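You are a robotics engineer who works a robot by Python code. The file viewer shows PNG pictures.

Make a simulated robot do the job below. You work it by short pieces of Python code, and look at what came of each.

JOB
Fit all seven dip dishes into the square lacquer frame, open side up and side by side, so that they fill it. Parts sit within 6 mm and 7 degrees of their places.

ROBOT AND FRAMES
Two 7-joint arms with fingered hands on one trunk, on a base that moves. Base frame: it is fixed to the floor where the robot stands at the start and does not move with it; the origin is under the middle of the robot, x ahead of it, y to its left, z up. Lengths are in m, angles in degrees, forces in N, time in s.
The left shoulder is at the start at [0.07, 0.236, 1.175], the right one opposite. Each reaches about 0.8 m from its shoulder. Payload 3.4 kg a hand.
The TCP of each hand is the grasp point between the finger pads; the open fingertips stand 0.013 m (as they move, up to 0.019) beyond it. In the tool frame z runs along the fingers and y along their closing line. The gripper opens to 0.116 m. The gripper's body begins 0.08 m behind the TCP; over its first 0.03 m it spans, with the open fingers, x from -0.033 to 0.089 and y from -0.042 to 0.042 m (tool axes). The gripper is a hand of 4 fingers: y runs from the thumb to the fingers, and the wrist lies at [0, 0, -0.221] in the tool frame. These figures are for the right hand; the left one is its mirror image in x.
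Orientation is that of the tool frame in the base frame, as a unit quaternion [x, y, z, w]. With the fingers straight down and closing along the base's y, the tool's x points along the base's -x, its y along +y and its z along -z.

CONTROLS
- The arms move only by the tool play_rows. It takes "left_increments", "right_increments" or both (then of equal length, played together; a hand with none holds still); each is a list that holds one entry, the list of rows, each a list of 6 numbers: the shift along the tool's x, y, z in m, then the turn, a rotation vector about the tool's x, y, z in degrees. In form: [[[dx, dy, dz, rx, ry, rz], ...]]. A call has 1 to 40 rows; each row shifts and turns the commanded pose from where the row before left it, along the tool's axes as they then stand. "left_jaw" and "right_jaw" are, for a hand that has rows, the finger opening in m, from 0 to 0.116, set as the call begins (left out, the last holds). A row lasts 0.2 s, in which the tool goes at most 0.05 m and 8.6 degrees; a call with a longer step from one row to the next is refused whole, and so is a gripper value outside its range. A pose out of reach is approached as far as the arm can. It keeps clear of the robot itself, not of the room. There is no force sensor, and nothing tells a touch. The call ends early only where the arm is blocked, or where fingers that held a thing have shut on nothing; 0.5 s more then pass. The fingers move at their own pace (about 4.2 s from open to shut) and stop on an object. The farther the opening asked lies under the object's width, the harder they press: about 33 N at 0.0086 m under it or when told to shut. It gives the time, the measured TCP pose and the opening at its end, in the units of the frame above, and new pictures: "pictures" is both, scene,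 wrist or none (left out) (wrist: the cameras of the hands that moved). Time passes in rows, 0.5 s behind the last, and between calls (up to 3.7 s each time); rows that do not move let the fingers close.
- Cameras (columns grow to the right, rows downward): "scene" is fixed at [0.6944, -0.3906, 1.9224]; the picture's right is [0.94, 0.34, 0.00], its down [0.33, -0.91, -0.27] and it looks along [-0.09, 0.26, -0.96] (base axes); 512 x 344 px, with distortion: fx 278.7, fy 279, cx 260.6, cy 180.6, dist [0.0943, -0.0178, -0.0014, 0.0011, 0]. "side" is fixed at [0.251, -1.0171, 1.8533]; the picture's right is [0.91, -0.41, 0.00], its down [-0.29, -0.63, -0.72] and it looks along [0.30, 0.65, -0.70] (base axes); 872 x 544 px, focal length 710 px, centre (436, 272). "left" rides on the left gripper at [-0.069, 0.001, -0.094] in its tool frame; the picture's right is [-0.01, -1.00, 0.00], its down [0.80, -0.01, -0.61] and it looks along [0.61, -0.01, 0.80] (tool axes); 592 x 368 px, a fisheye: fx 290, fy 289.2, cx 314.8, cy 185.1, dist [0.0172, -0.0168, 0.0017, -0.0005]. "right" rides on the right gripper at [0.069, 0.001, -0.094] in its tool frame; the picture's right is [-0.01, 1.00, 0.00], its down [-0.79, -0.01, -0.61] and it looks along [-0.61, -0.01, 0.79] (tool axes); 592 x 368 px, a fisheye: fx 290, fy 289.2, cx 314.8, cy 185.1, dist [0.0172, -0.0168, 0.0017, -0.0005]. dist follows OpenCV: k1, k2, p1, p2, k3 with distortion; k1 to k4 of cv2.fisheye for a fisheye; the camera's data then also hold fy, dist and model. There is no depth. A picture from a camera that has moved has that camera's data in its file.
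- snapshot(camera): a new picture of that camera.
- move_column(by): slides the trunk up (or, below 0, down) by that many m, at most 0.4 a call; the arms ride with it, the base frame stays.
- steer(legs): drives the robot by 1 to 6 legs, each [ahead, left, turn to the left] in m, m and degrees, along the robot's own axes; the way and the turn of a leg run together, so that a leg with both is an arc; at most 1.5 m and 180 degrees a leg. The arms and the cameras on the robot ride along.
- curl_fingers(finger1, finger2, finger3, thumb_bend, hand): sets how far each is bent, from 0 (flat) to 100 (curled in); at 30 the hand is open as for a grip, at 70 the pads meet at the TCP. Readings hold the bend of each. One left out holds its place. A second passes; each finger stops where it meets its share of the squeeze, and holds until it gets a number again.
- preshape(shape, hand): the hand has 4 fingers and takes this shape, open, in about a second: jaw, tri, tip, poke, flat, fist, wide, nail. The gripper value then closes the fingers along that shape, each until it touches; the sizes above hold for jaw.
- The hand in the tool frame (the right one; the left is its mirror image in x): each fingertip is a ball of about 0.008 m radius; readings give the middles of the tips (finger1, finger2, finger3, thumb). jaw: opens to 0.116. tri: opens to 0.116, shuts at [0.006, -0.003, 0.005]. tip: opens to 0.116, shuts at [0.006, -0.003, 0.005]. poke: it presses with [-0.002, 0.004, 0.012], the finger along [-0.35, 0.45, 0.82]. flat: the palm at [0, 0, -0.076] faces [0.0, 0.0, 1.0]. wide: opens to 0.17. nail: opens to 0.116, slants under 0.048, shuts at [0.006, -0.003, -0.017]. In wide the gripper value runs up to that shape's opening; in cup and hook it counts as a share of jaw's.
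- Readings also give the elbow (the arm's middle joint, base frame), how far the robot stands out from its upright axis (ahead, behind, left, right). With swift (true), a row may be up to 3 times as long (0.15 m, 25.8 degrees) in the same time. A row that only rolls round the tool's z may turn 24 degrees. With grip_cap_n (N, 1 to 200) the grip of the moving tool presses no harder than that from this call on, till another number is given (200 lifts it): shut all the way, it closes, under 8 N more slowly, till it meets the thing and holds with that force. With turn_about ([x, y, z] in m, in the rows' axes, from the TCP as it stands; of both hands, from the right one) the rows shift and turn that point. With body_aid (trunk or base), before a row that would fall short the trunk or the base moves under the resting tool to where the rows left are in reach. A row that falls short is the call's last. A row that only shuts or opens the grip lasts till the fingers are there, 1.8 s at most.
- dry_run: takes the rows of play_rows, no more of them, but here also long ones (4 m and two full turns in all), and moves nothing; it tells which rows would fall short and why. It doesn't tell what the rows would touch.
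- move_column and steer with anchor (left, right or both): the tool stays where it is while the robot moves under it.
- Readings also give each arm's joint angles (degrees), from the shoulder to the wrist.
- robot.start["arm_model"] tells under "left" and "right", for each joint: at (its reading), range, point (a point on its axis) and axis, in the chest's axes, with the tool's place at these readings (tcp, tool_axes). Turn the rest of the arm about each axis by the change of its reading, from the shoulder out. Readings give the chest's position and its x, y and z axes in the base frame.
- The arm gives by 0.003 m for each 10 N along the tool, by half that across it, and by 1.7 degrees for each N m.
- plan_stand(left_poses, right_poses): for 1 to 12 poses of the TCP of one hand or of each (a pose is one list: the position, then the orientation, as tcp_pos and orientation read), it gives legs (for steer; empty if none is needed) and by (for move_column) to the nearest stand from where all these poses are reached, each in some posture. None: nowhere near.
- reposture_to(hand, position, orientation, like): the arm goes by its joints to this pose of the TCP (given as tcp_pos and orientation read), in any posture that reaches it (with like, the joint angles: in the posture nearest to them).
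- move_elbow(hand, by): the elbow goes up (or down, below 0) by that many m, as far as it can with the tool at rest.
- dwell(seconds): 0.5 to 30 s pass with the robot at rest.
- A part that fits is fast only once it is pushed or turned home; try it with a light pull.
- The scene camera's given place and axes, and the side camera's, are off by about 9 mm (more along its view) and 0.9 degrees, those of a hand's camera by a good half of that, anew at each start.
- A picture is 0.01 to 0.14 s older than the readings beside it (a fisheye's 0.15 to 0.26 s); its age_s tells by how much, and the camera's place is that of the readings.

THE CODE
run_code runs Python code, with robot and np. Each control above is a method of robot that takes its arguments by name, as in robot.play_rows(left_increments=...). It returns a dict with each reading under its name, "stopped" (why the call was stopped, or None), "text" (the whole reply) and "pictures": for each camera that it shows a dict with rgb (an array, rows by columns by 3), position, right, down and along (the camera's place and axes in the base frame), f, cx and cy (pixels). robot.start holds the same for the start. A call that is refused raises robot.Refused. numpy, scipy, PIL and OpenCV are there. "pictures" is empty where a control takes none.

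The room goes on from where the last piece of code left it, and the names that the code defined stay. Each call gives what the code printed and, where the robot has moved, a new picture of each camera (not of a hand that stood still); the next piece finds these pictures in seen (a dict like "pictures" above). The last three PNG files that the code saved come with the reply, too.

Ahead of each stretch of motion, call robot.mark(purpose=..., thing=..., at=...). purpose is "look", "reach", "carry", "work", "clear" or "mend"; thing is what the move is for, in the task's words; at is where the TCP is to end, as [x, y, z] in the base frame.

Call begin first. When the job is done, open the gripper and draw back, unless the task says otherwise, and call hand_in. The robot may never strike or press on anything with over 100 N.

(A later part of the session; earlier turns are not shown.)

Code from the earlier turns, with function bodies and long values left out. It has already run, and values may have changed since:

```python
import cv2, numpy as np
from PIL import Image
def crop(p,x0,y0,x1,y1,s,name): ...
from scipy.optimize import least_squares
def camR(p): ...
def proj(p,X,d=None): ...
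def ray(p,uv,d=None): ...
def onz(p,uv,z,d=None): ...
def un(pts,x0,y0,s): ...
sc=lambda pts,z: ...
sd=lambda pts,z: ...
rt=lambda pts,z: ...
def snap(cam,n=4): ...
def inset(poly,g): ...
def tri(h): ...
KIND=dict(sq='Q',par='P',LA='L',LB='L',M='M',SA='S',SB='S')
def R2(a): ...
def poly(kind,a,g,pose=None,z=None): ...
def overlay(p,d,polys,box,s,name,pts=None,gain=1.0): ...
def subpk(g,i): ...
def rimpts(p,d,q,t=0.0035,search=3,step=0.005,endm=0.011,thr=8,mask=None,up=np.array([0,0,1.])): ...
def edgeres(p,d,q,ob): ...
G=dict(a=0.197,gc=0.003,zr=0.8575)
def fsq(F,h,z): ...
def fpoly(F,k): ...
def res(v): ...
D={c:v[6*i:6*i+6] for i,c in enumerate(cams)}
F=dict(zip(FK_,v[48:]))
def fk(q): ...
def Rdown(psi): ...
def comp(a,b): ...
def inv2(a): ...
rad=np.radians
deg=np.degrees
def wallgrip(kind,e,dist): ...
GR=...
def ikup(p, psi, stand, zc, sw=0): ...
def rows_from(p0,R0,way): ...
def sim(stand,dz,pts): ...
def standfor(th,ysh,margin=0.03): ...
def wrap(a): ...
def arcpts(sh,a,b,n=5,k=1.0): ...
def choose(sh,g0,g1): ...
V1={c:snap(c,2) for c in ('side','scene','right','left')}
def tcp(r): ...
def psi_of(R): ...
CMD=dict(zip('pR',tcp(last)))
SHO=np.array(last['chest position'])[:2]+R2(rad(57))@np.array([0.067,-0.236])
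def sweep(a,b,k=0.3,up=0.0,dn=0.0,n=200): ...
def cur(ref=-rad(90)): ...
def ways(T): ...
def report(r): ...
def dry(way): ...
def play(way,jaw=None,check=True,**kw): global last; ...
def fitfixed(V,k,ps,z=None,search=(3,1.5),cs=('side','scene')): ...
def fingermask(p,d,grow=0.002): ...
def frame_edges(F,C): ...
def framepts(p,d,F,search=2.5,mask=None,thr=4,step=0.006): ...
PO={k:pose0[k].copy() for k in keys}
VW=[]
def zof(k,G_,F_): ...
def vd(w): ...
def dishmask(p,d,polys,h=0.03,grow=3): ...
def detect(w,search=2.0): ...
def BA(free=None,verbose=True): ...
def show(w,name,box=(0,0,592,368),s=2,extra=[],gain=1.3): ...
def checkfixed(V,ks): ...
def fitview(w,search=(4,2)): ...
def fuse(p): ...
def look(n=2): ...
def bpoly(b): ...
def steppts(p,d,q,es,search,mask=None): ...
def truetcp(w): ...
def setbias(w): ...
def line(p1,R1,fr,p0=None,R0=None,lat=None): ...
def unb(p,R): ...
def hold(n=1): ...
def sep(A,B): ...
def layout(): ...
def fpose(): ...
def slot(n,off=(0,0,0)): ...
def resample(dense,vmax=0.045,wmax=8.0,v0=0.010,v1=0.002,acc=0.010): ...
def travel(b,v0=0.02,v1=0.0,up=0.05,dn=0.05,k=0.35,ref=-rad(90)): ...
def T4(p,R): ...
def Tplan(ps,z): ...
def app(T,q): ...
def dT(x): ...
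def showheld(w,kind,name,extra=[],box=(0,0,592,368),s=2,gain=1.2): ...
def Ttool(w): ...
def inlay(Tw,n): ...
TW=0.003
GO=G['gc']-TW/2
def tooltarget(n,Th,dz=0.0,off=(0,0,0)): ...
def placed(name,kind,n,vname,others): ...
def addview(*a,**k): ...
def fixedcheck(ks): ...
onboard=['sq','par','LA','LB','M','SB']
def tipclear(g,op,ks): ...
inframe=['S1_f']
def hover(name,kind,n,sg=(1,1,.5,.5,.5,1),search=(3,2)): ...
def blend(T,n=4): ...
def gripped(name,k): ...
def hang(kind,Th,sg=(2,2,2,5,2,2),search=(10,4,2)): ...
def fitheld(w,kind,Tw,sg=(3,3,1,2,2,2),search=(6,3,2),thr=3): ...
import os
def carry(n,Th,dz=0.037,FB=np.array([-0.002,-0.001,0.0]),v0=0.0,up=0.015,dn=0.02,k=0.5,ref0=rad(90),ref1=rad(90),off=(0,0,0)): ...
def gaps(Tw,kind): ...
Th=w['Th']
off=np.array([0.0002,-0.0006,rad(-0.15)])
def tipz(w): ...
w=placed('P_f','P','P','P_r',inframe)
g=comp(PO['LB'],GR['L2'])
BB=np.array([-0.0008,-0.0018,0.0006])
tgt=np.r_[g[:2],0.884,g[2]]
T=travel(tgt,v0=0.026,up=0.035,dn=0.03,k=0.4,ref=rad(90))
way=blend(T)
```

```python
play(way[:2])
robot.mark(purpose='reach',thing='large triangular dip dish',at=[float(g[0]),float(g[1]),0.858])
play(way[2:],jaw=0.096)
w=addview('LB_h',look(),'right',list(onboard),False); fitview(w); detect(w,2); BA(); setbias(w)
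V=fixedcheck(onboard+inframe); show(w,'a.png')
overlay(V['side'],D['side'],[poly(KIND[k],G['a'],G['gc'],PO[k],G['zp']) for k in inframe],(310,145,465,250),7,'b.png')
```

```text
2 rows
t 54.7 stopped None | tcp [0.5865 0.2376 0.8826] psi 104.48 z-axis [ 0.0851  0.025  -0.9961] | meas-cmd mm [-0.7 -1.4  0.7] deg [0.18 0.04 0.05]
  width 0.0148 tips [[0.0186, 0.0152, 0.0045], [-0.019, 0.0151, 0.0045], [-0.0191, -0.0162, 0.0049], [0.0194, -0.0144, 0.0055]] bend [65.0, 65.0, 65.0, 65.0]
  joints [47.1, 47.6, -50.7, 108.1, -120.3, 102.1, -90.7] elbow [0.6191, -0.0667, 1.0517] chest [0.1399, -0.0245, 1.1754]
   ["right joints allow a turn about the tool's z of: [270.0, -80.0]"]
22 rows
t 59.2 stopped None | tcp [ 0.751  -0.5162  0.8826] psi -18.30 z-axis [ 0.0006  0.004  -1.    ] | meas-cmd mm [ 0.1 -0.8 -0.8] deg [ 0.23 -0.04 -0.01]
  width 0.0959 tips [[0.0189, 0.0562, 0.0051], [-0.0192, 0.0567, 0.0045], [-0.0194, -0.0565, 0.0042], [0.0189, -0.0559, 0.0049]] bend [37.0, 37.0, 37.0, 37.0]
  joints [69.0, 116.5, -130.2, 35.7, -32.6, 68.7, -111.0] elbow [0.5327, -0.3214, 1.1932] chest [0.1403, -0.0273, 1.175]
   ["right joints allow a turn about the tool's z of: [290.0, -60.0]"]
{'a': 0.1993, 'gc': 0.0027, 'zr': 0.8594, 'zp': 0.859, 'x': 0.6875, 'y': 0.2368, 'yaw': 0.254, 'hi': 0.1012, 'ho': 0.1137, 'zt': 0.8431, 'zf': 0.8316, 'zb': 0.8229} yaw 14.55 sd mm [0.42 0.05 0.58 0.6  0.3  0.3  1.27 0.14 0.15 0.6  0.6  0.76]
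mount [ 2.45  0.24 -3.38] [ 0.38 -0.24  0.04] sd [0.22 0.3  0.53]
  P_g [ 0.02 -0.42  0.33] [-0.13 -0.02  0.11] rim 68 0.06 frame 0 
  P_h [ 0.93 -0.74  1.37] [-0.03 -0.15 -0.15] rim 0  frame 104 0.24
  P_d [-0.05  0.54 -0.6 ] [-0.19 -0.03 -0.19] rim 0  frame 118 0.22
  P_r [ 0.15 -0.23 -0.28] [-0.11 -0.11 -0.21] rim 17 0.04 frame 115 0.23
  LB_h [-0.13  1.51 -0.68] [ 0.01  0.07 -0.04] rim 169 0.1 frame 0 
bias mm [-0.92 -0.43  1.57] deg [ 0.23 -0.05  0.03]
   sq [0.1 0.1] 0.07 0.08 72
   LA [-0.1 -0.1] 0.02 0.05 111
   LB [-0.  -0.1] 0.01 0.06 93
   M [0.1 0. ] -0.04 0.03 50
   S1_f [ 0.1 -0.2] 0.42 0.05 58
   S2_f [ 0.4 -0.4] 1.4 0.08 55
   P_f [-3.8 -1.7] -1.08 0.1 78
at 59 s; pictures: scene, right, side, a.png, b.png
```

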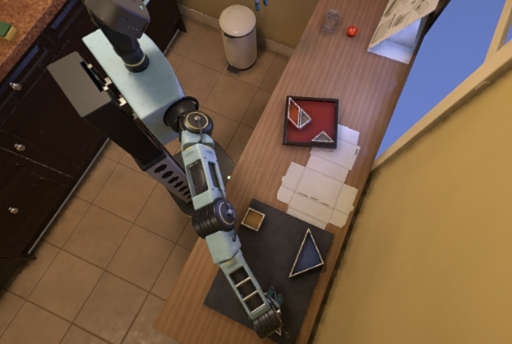

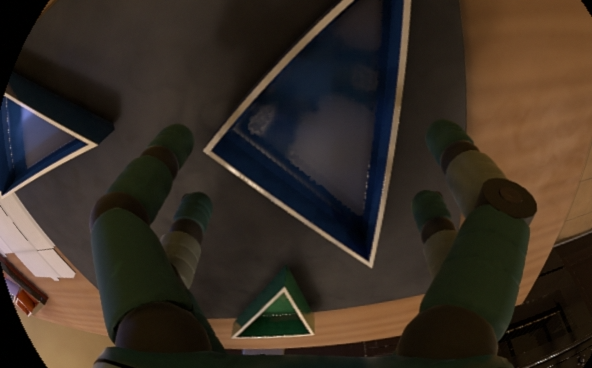

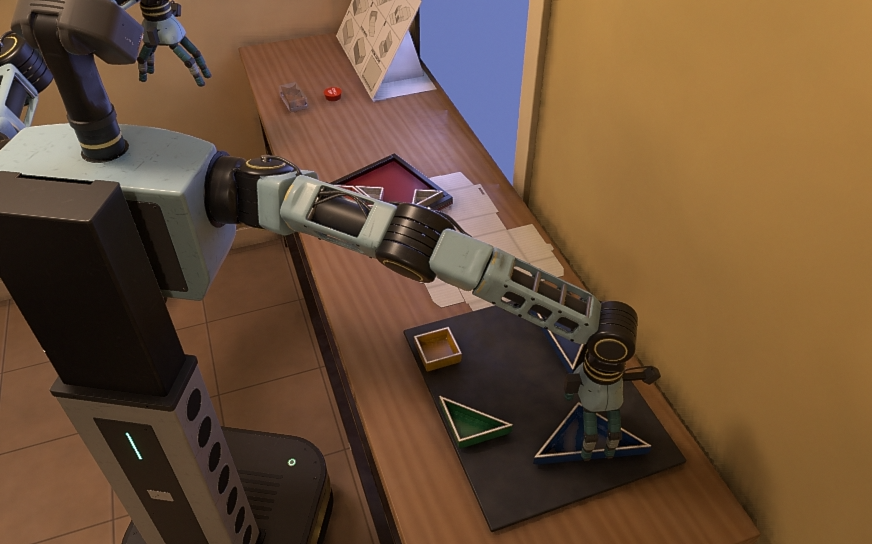

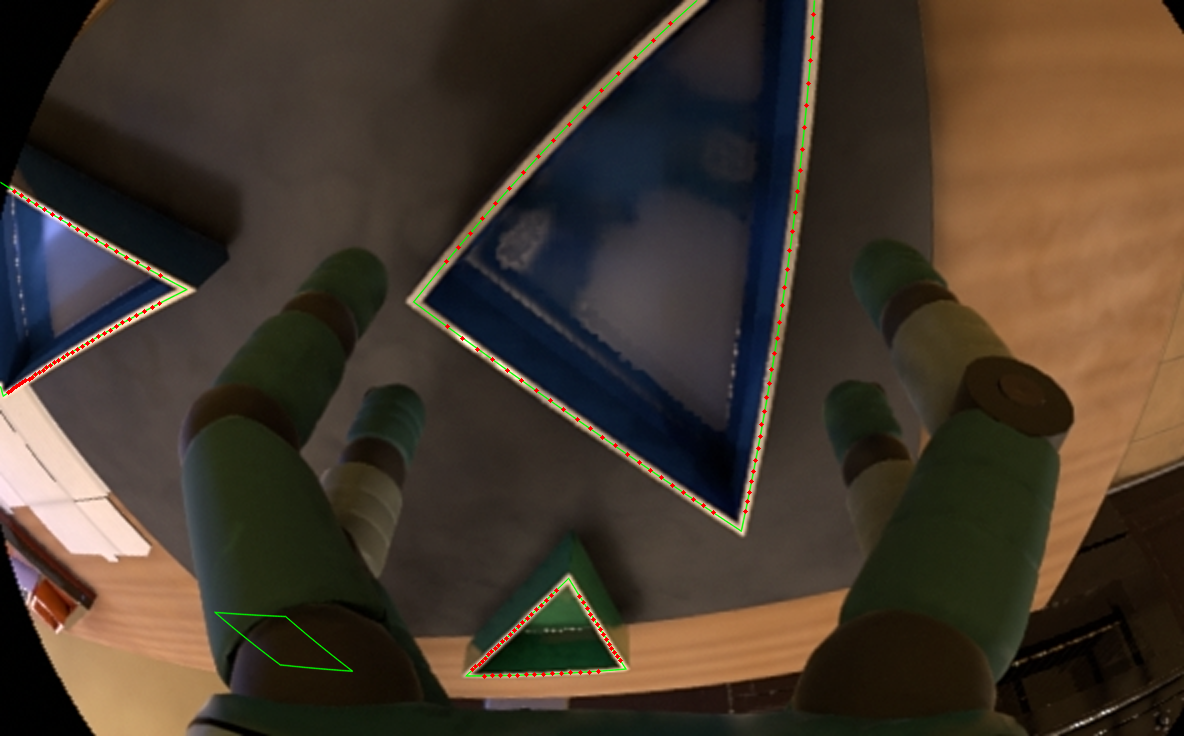

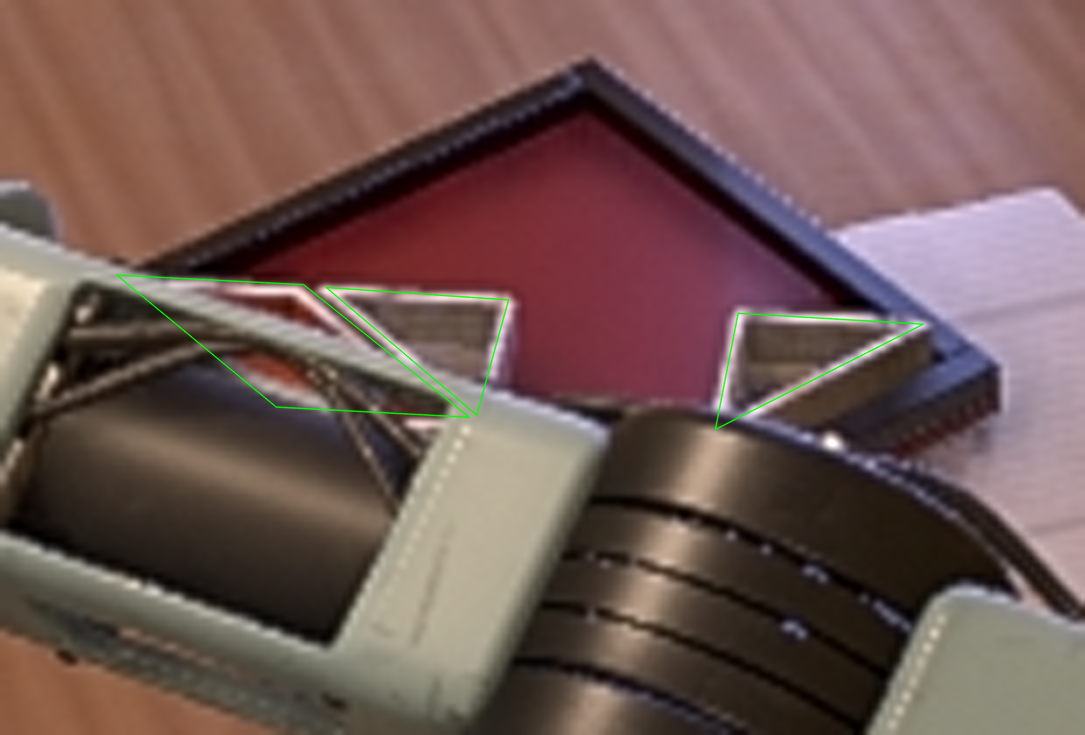

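```python
def fit6(V,k,ps,cs=('side','scene'),masks={}):
    q=poly(KIND[k],G['a'],G['gc'],z=0); T0=Tplan(ps,G['zp']); x=np.zeros(6)
    for sr in (1.5,1.0):
        ob={c:rimpts(V[c],D[c],app(T0@dT(x),q),t=TW,search=sr,step=0.003,mask=masks.get(c)) for c in cs}
        s=least_squares(lambda x:np.concatenate([edgeres(V[c],D[c],app(T0@dT(x),q),ob[c])/0.2 for c in cs]+[x[2:3]/0.005,x[3:5]/rad(5)]),x,loss='cauchy',x_scale=0.001); x=s.x
    print(k,{c:np.bincount([o[0] for o in ob[c]]) for c in cs}); return T0@dT(x)
for k in inframe:
    ps,_,_=fitfixed(V,k,PO[k],z=G['zp'],search=(2,1.5)); inlay(Tplan(ps,G['zp']),k.split('_')[0]); inlay(fit6(V,k,ps),k.split('_')[0])
    ps,_,_=fitfixed(V,k,PO[k],z=G['zp'],search=(2,1.5),cs=('scene',)); inlay(Tplan(ps,G['zp']),k.split('_')[0])
overlay(V['scene'],D['scene'],[poly('P',G['a'],G['gc'],ps,G['zp']),fpoly(F,'ot')],(275,90,345,155),14,'a.png')
crop(w['p'],0,245,75,330,10,'b.png')
```

```text
S1 off place (layout axes) mm [-0.04  0.05] deg 0.82 rim above seat mm 0.0 tilt [0. 0.]
S1_f {'side': array([22, 14, 14]), 'scene': array([22, 13, 13])}
S1 off place (layout axes) mm [-0.34  0.24] deg 0.35 rim above seat mm -0.7 tilt [-1.14  0.84]
S1 off place (layout axes) mm [-0.17  0.07] deg 0.87 rim above seat mm 0.0 tilt [0. 0.]
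S2 off place (layout axes) mm [ 0.21 -0.42] deg 0.93 rim above seat mm 0.0 tilt [ 0. -0.]
S2_f {'side': array([22, 11, 14]), 'scene': array([16, 14, 13])}
S2 off place (layout axes) mm [-0.83  0.16] deg 0.95 rim above seat mm -1.2 tilt [0.94 0.85]
S2 off place (layout axes) mm [0.05 0.01] deg 1.28 rim above seat mm 0.0 tilt [ 0. -0.]
P off place (layout axes) mm [ 0.37 -3.35] deg 0.03 rim above seat mm 0.0 tilt [ 0. -0.]
P_f {'side': array([11, 12, 10, 14]), 'scene': array([24, 14, 19, 14])}
P off place (layout axes) mm [ 0.55 -3.45] deg 0.06 rim above seat mm 0.6 tilt [3.07 1.09]
P off place (layout axes) mm [ 0.16 -3.39] deg 0.09 rim above seat mm 0.0 tilt [ 0. -0.]
at 59 s; pictures: a.png, b.png
```

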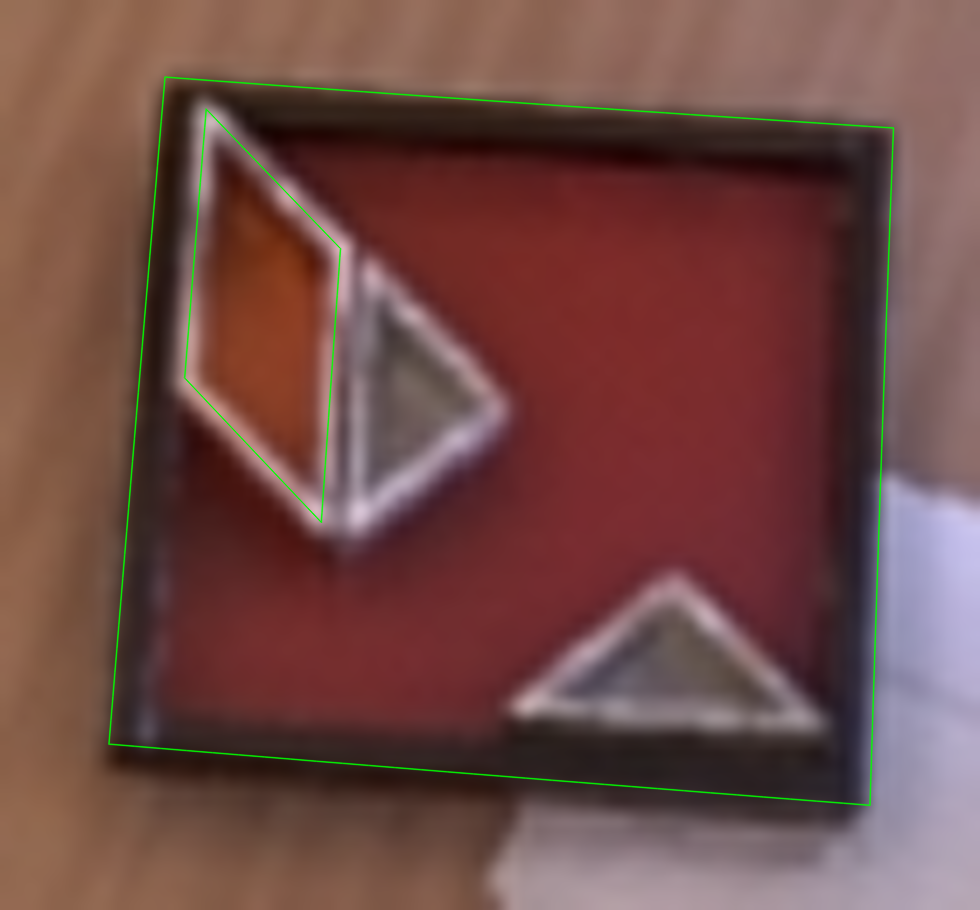

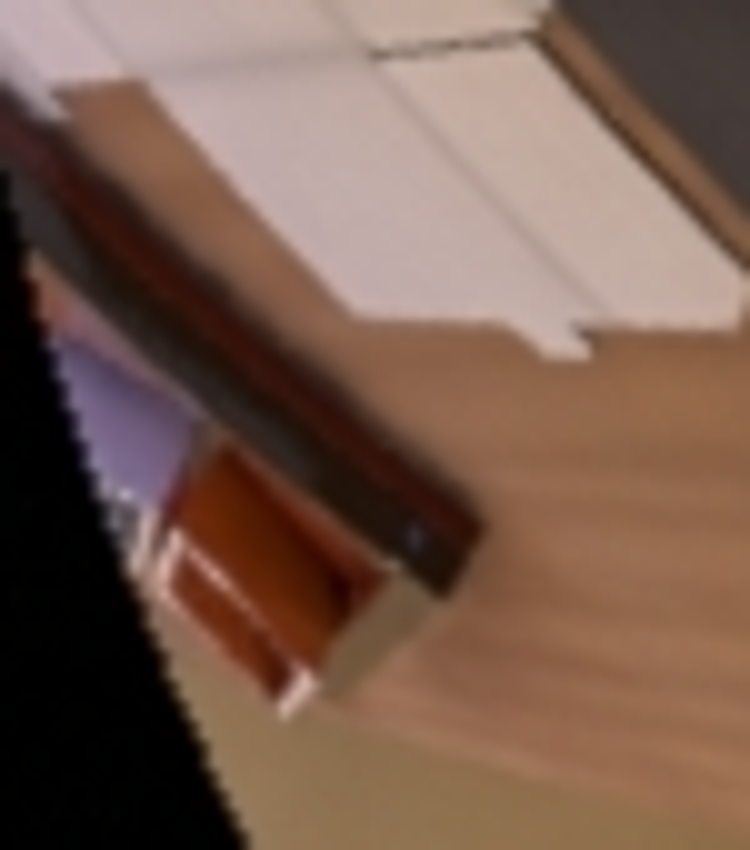

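```python
pl=snap('left',4); print(pl['position'],V1['left']['position'])
wl0=dict(name='l1',p=V1['left'],cam='left',pieces=[],frame=True,dv=np.zeros(6),tipobs=None,ob={},fo={}); fitview(wl0,(4,3,2)); print(wl0['dv'])
crop(pl,500,30,592,200,7,'a.png')
overlay(pl,vd(wl0),[poly('P',G['a'],G['gc'],ps,G['zp']),poly('S',G['a'],G['gc'],PO['S2_f'],G['zp']),fpoly(F,'ot'),fpoly(F,'it')],(500,30,592,200),7,'b.png')
Image.fromarray(np.hstack([np.array(Image.open('a.png')),np.array(Image.open('b.png'))])).save('c.png'); os.remove('a.png'); os.remove('b.png')
```

```text
[0.3537 0.5798 1.1813] [0.3531 0.5811 1.182 ]
[ 0.0002  0.0022 -0.0042 -0.0072 -0.0038 -0.0033]
at 59 s; pictures: c.png
```

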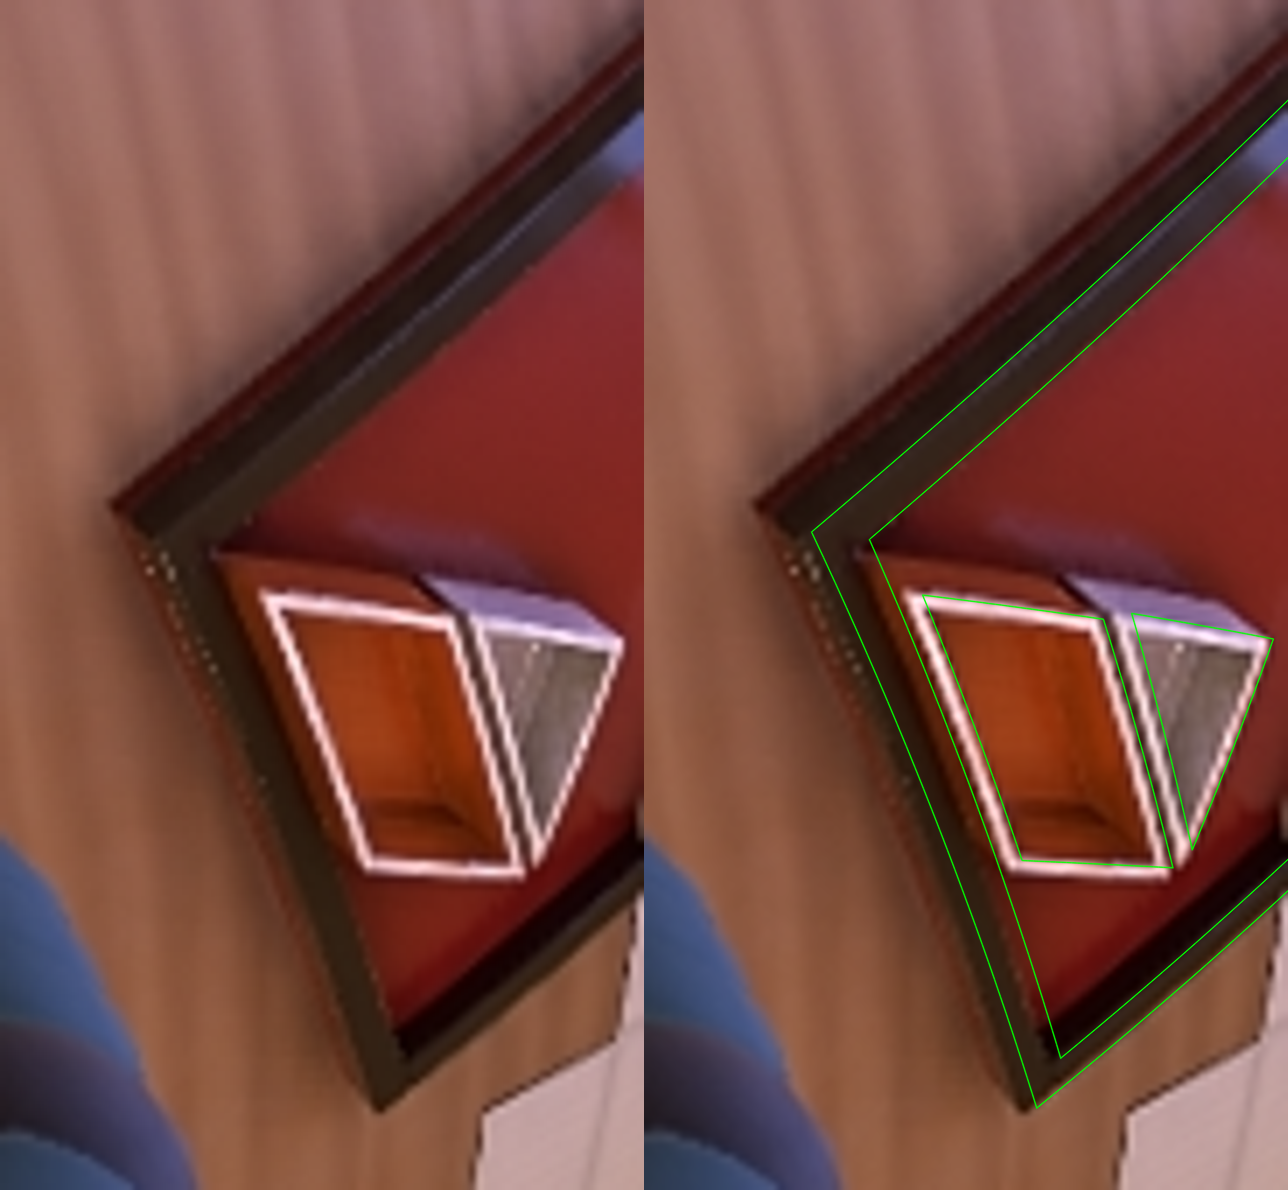

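```python
def refit(V,k,new):
    ps,_,_=fitfixed(V,k,PO[k],z=G['zp'],search=(2,1.5)); KIND[new]=KIND[k]; PO[new]=ps; inframe[inframe.index(k)]=new
refit(V,'S2_f','S2_f2'); refit(V,'P_f','P_f2')
def leftview(pieces):
    wl=dict(name='l',p=snap('left',2),cam='left',pieces=[],frame=True,dv=np.zeros(6),tipobs=None,ob={},fo={},loose=4)
    wl['xmask']=dishmask(wl['p'],vd(wl),[poly(KIND[k],G['a'],0,PO[k],G['zp']) for k in inframe],0.02,3)
    fitview(wl,(4,3,2)); wl['xmask']=None; wl['pieces']=list(pieces); fitview(wl,(2,)); return wl
def fit6w(ws,k,prior=(5,5)):
    q=poly(KIND[k],G['a'],G['gc'],z=0); T0=Tplan(PO[k],G['zp']); x=np.zeros(6)
    for sr in (1.5,1.0):
        ob=[rimpts(u['p'],vd(u),app(T0@dT(x),q),t=TW,search=sr*(2 if u['cam']=='right' else 1),step=0.003,mask=fingermask(u['p'],vd(u)) if u['cam']=='right' else None) for u in ws]
        s=least_squares(lambda x:np.concatenate([edgeres(u['p'],vd(u),app(T0@dT(x),q),o)/0.2 for u,o in zip(ws,ob)]+[x[2:3]/(prior[0]/1000),x[3:5]/rad(prior[1])]),x,loss='cauchy',x_scale=0.001); x=s.x
    print(k,[len(o) for o in ob],'res %.2f'%(np.median(np.abs(s.fun))*.2)); inlay(T0@dT(x),k.split('_')[0]); return T0@dT(x)
wl=leftview([]); wl['pieces']=[]
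wl=dict(name='l',p=pl,cam='left',pieces=[],frame=True,dv=np.zeros(6),tipobs=None,ob={},fo={},loose=4)
wl['xmask']=dishmask(pl,vd(wl),[poly(KIND[k],G['a'],0,PO[k],G['zp']) for k in inframe],0.02,3); fitview(wl,(4,3,2)); print(wl['dv'])
fx=lambda V:[dict(p=V[c],cam=c,dv=np.zeros(6)) for c in ('side','scene')]
for k in ('S2_f2','P_f2'): fit6w([wl]+fx(V),k); fit6w([wl]+fx(V)[1:],k)
wl['pieces']=['S2_f2','P_f2']; show(wl,'a.png',(500,30,592,200),7)
```

```text
[-0.002   0.0011 -0.0009 -0.0124  0.0012 -0.0033]
S2_f2 [14, 44, 42] res 0.09
S2 off place (layout axes) mm [-1.85  0.42] deg 0.80 rim above seat mm -2.7 tilt [ 2.08 -0.95]
S2_f2 [20, 43] res 0.08
S2 off place (layout axes) mm [ 2.92 -0.16] deg 0.61 rim above seat mm 4.9 tilt [-1.18  3.23]
P_f2 [51, 49, 72] res 0.12
P off place (layout axes) mm [ 2.41 -3.11] deg 0.59 rim above seat mm 2.3 tilt [-2.18 -0.1 ]
P_f2 [51, 71] res 0.07
P off place (layout axes) mm [ 1.92 -3.31] deg 0.34 rim above seat mm 2.9 tilt [-2.8  -0.87]
at 59 s; pictures: a.png
```

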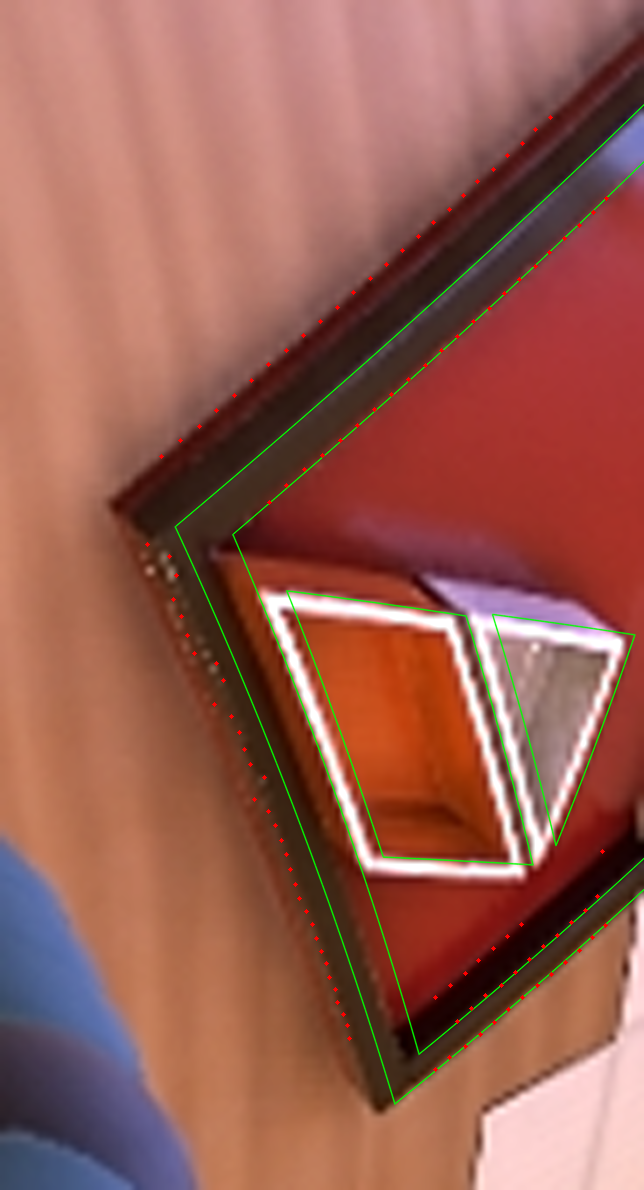

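```python
cor=un([(108,502),(380,1112),(405,1060),(474,620),(536,855),(620,643)],500,30,7)
Wc=np.vstack([fpoly(F,'ob')[0],fpoly(F,'ot')[3],fpoly(F,'it')[3],poly('S',G['a'],G['gc'],PO['S2_f2'],G['zp'])])
s=least_squares(lambda d:np.r_[(proj(pl,Wc,D['left']+d)-cor).ravel()/0.4,d[:3]/0.004,d[3:]/0.008],np.zeros(6)); wl['dv']=s.x; print(s.x,s.fun[:12]*.4)
wl['pieces']=['S2_f2']; wl['xmask']=dishmask(pl,vd(wl),[poly('P',G['a'],GO,PO['P_f2'],G['zp'])],0.02,1); fitview(wl,(1.5,1.2)); print(wl['dv'])
for k in ('S2_f2','P_f2'): fit6w([wl]+fx(V),k); fit6w([wl]+fx(V)[1:],k)
wl['pieces']=['S2_f2','P_f2']; show(wl,'a.png',(500,80,592,200),10,gain=1.0)
```

```text
[-0.0012  0.0008 -0.0024 -0.0046  0.0059 -0.0002] [-0.1635 -0.1875  0.0418 -0.0391 -0.1116  0.2776  0.0841  0.4303  0.5361 -0.3061 -0.3454 -0.1342]
[-0.0026  0.0051 -0.0032 -0.0032  0.0068 -0.0096]
S2_f2 [50, 48, 44] res 0.09
S2 off place (layout axes) mm [ 0.18 -0.24] deg 0.27 rim above seat mm -0.4 tilt [-0.39  0.3 ]
S2_f2 [50, 43] res 0.07
S2 off place (layout axes) mm [ 0.29 -0.09] deg 0.28 rim above seat mm -0.4 tilt [-0.72 -0.07]
P_f2 [76, 41, 72] res 0.08
P off place (layout axes) mm [ 0.13 -2.96] deg 0.30 rim above seat mm -0.3 tilt [-0.26  0.28]
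P_f2 [76, 71] res 0.06
P off place (layout axes) mm [ 0.1  -2.97] deg 0.27 rim above seat mm -0.2 tilt [-0.64  0.08]
at 59 s; pictures: a.png
```

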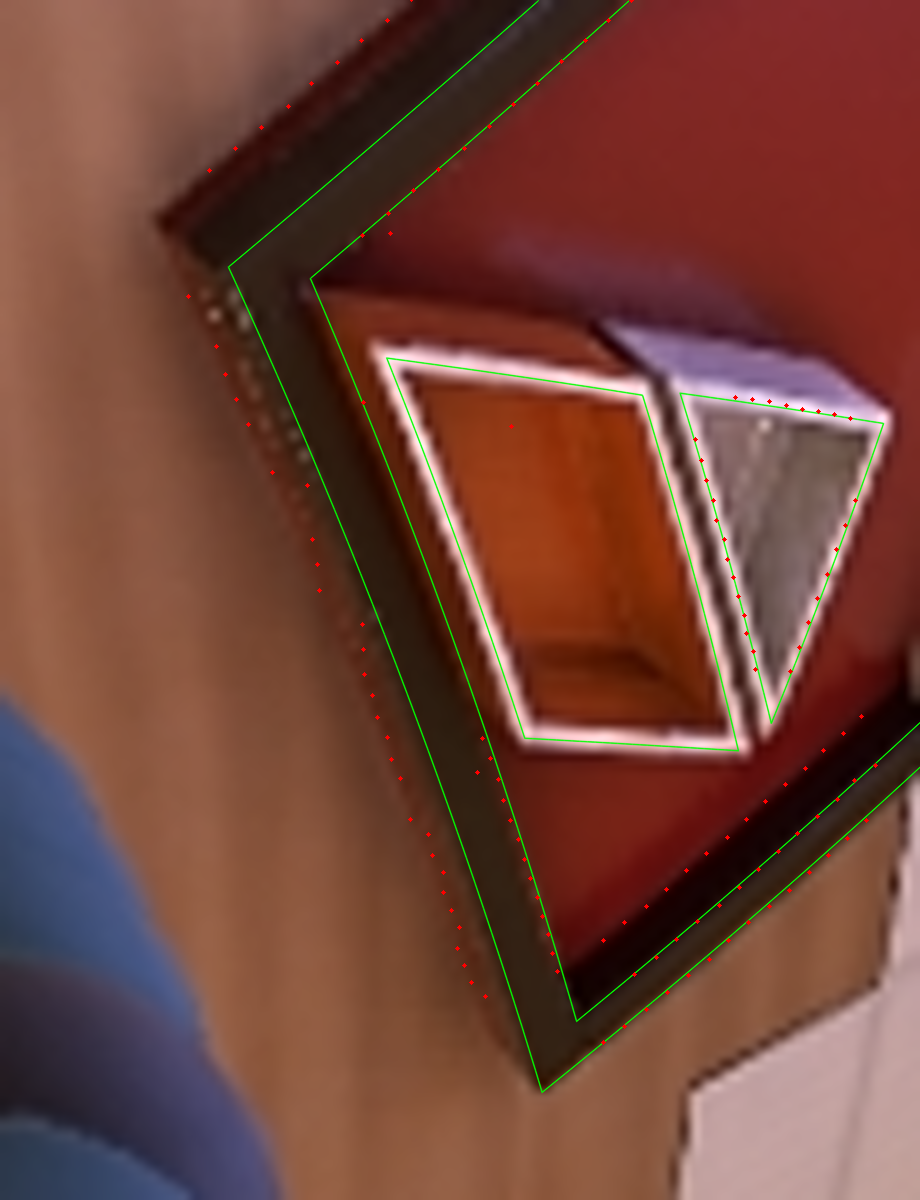

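```python
wl['xmask']=None; detect(wl,1.2); VW.append(wl); detect(addview('scene5',V['scene'],'scene',list(inframe),True),1.5); BA(verbose=False); setbias(w)
g=comp(PO['LB'],GR['L2'])
play(line(*unb([g[0],g[1],G['zr']-0.0012],Rdown(g[2])),[0.3,0.65,0.9,1],lat=[0.8,1,1,1]))
play(hold(1),jaw=0.0,grip_cap_n=20,check=False)
onboard.remove('LB'); wg=gripped('LB_g','LB'); Th=wg['Th']; showheld(wg,'L','a.png')
```

```text
bias mm [-0.93 -0.42  1.58] deg [ 0.23 -0.04  0.03]
4 rows
t 60.4 stopped None | tcp [ 0.7506 -0.5182  0.8569] psi -18.30 z-axis [-0.0006 -0.004  -1.    ] | meas-cmd mm [-0.7 -1.3  0.4] deg [ 0.   -0.01  0.06]
  width 0.0959 tips [[0.0189, 0.0562, 0.0051], [-0.0192, 0.0567, 0.0045], [-0.0194, -0.0565, 0.0042], [0.0189, -0.0559, 0.0049]] bend [37.0, 37.0, 37.0, 37.0]
  joints [82.4, 115.7, -135.1, 31.5, -41.5, 68.6, -110.0] elbow [0.5319, -0.3228, 1.1665] chest [0.1404, -0.0285, 1.1759]
   ["right joints allow a turn about the tool's z of: [280.0, -60.0]"]
1 rows
t 62.1 stopped None | tcp [ 0.7506 -0.5182  0.8567] psi -18.30 z-axis [-0.0006 -0.004  -1.    ] | meas-cmd mm [-0.7 -1.3  0.2] deg [ 0.   -0.01  0.06]
  width 0.0725 tips [[0.0191, 0.0446, 0.0052], [-0.0191, 0.0453, 0.0033], [-0.0182, -0.0461, 0.0045], [0.0199, -0.0437, 0.004]] bend [44.0, 45.0, 44.0, 46.0]
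  joints [82.4, 115.7, -135.1, 31.5, -41.5, 68.5, -110.0] elbow [0.5319, -0.3228, 1.1665] chest [0.1405, -0.0286, 1.1758]
   ["right joints allow a turn about the tool's z of: [280.0, -60.0]"]
bias mm [-0.79 -2.39  0.19] deg [-0.14 -0.08 -0.12]
held fit: shift mm [-0.1  -1.48 -0.25] deg [ 0.07 -0.2  -0.48] n [88 48 74] res 0.07 rim w 3.18
[[ 1.      0.0056 -0.0007 -0.0008]
 [ 0.0056 -1.      0.0072 -0.    ]
 [-0.0007 -0.0072 -1.     -0.0023]
 [ 0.      0.      0.      1.    ]]
at 62 s; pictures: scene, right, side, a.png
```

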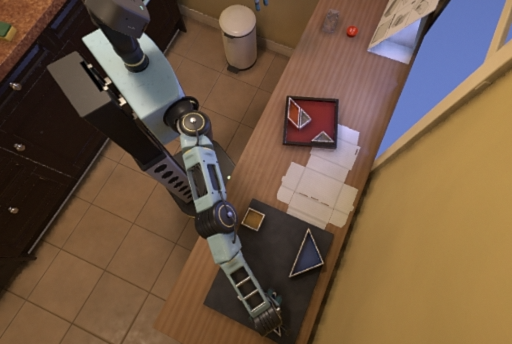

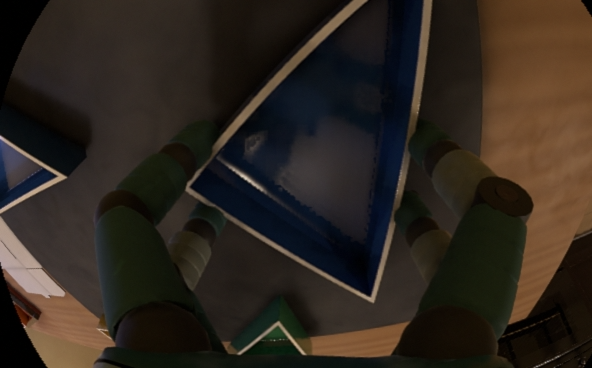

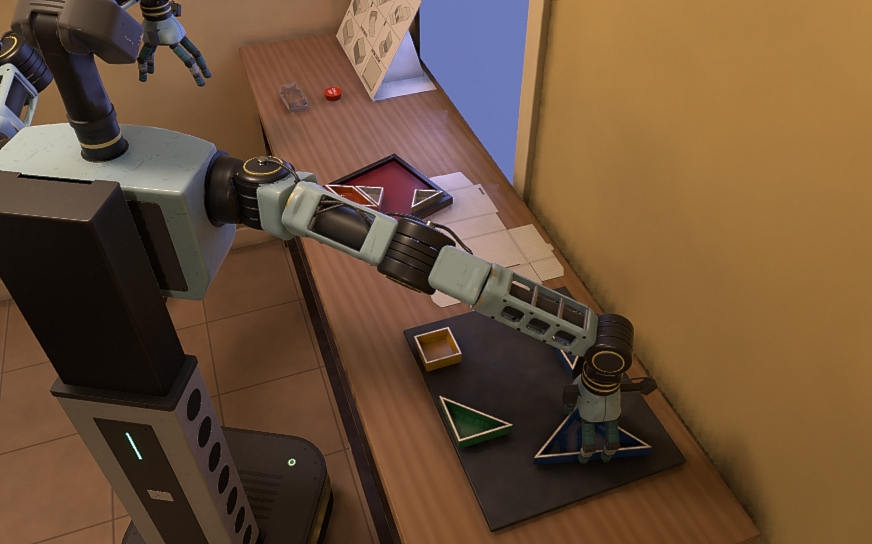

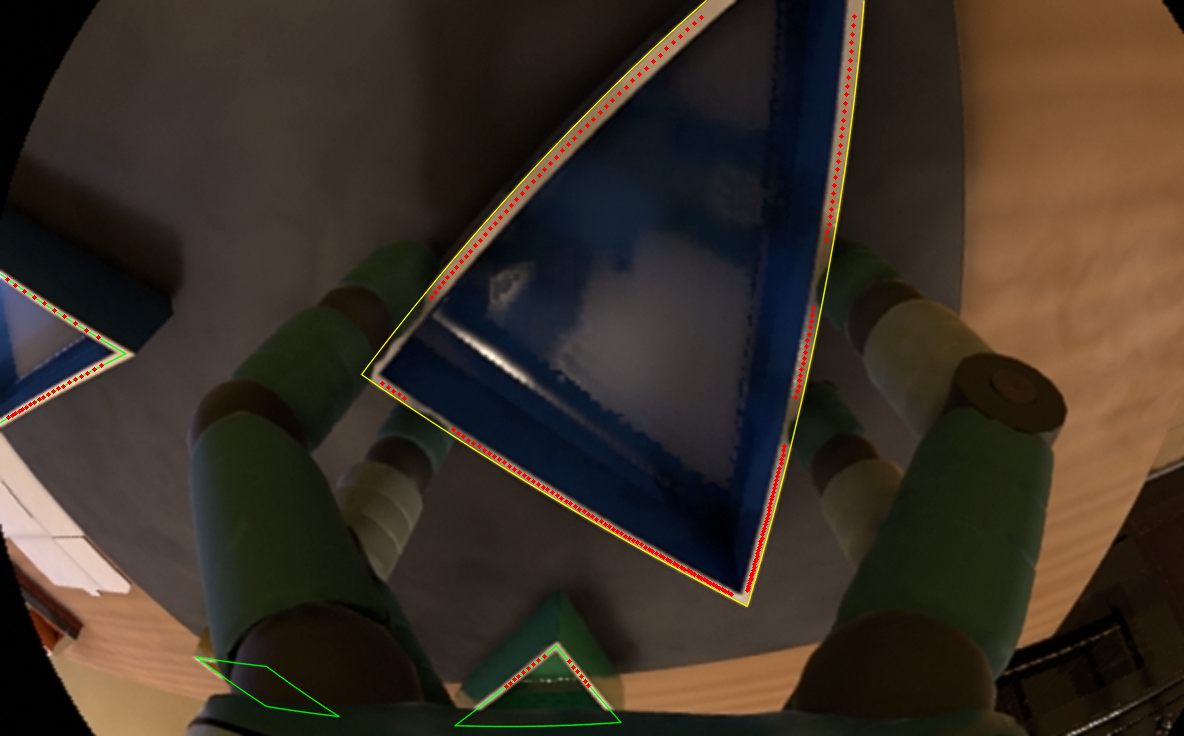

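```python
g1=comp(slot('L2'),GR['L2'])
robot.mark(purpose='carry',thing='large triangular dip dish',at=[float(g1[0]),float(g1[1]),0.857])
play(carry('L2',Th,v0=0.028,up=0.035,dn=0.02,k=0.3,ref0=0))
w=hover('L2_h','L','L2',sg=(1,1,1,2,1,1)); gaps(w['Tw'],'L'); showheld(w,'L','a.png')
```

```text
[[  0.751  -0.517   0.866 -18.363]
 [  0.751  -0.517   0.886 -18.314]
 [  0.758  -0.49    0.895 -13.901]
 [  0.795  -0.06    0.909  53.735]
 [  0.754   0.224   0.9    99.651]
 [  0.749   0.242   0.898 102.885]
 [  0.747   0.251   0.895 104.475]
 [  0.746   0.254   0.893 104.861]]
24 rows
t 67.5 stopped None | tcp [0.7454 0.2523 0.8941] psi 105.11 z-axis [ 0.0056  0.0007 -1.    ] | meas-cmd mm [-0.6 -1.3  0.7] deg [-0.02  0.09  0.25]
  width 0.0723 tips [[0.0191, 0.0446, 0.0052], [-0.0191, 0.0453, 0.0033], [-0.0182, -0.0461, 0.0045], [0.0188, -0.0438, 0.0033]] bend [44.0, 45.0, 44.0, 47.0]
  joints [61.9, 45.1, -53.3, 69.2, -114.4, 96.8, -121.9] elbow [0.6271, -0.0342, 1.0918] chest [0.1415, -0.0257, 1.1747]
   ["right joints allow a turn about the tool's z of: [310.0, -50.0]"]
held fit: shift mm [-0.08 -0.2   0.03] deg [ 0.25 -0.32  0.15] n [57 48 63] res 0.07 rim w 3.07
view dv [ 0.07 -0.62 -0.27] [ 0.23 -0.08 -0.15]
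bias mm [-1.66  0.05  0.37] deg [0.18 0.3  0.25]
L2 off place (layout axes) mm [-0.95  0.84] deg 0.41 rim above seat mm 37.4 tilt [ 0.62 -0.42]
  gaps at 0 {'S1_f': 4.1, 'S2_f2': 3.7, 'x+': 6.1, 'x-': 2.9, 'y+': 0.9}
  gaps at -0.02 {'S1_f': 4.1, 'S2_f2': 3.7, 'x+': 6.3, 'x-': 2.7, 'y+': 1.0}
at 67 s; pictures: scene, right, side, a.png
```

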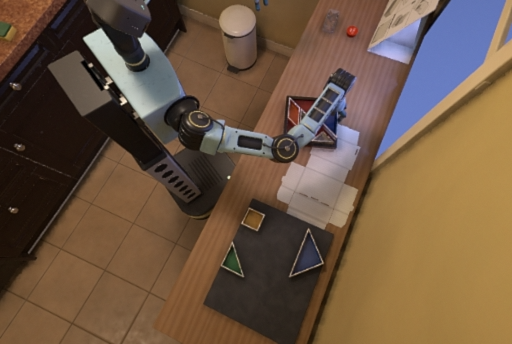

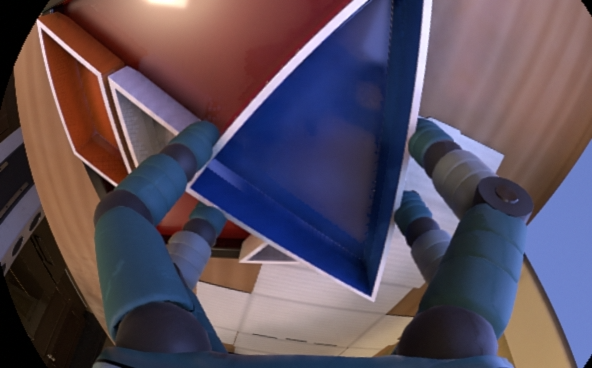

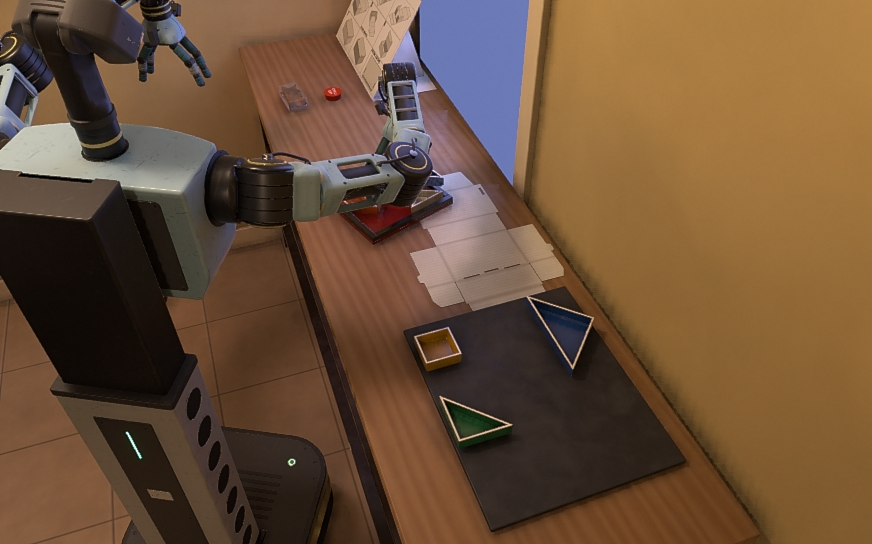

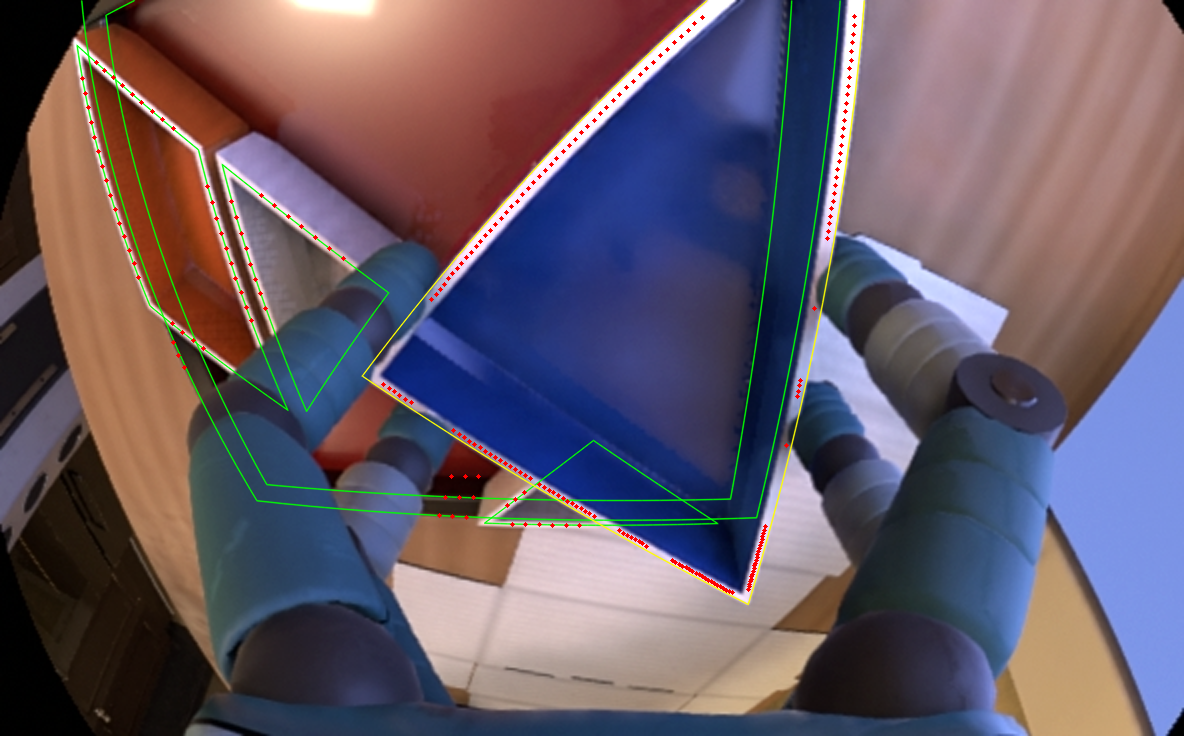

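```python
Th=w['Th']
play(line(*tooltarget('L2',Th,0.006,np.array([-0.0002,0.0002,0])),[0.12,0.35,0.65,0.9,0.995,1],lat=[0.7,1,1,1,1,1]))
w=hover('L2_d','L','L2',sg=(1,1,1,2,1,1)); gaps(w['Tw'],'L'); tipz(w); showheld(w,'L','a.png')
for k in inframe: inlay(Tplan(PO[k],G['zp']),k.split('_')[0])
```

```text
6 rows
t 69.3 stopped None | tcp [0.7442 0.2521 0.8613] psi 104.54 z-axis [ 0.0147 -0.0038 -0.9999] | meas-cmd mm [-1.4 -0.6 -0.7] deg [0.15 0.18 0.09]
  width 0.0723 tips [[0.0191, 0.0446, 0.0052], [-0.0191, 0.0453, 0.0033], [-0.0182, -0.0461, 0.0045], [0.0188, -0.0438, 0.0033]] bend [44.0, 45.0, 44.0, 47.0]
  joints [59.5, 44.2, -54.6, 67.6, -115.7, 93.0, -121.5] elbow [0.6254, -0.0327, 1.08] chest [0.1414, -0.0258, 1.1747]
   ["right joints allow a turn about the tool's z of: [310.0, -50.0]"]
held fit: shift mm [ 0.01 -0.01  0.09] deg [-0.13  0.04  0.01] n [89 48 47] res 0.05 rim w 3.11
view dv [ 0.15 -1.13 -0.82] [ 0.19 -0.16 -0.14]
bias mm [-2.    0.66 -0.52] deg [0.24 0.46 0.08]
L2 off place (layout axes) mm [-1.08  0.12] deg -0.14 rim above seat mm 5.1 tilt [ 0.03 -0.05]
  gaps at 0 {'S1_f': 2.8, 'S2_f2': 3.7, 'x+': 5.8, 'x-': 3.1, 'y+': 2.0}
  gaps at -0.02 {'S1_f': 2.8, 'S2_f2': 3.7, 'x+': 5.8, 'x-': 3.1, 'y+': 2.0}
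  tip bottoms over frame top mm [6.  8.1 6.  7.1]
S1 off place (layout axes) mm [-0.2   0.13] deg 0.43 rim above seat mm 0.0 tilt [0. 0.]
S2 off place (layout axes) mm [-0.48 -0.45] deg 0.46 rim above seat mm 0.0 tilt [ 0. -0.]
P off place (layout axes) mm [-0.26 -2.63] deg 0.26 rim above seat mm 0.0 tilt [ 0. -0.]
at 69 s; pictures: scene, right, side, a.png
```

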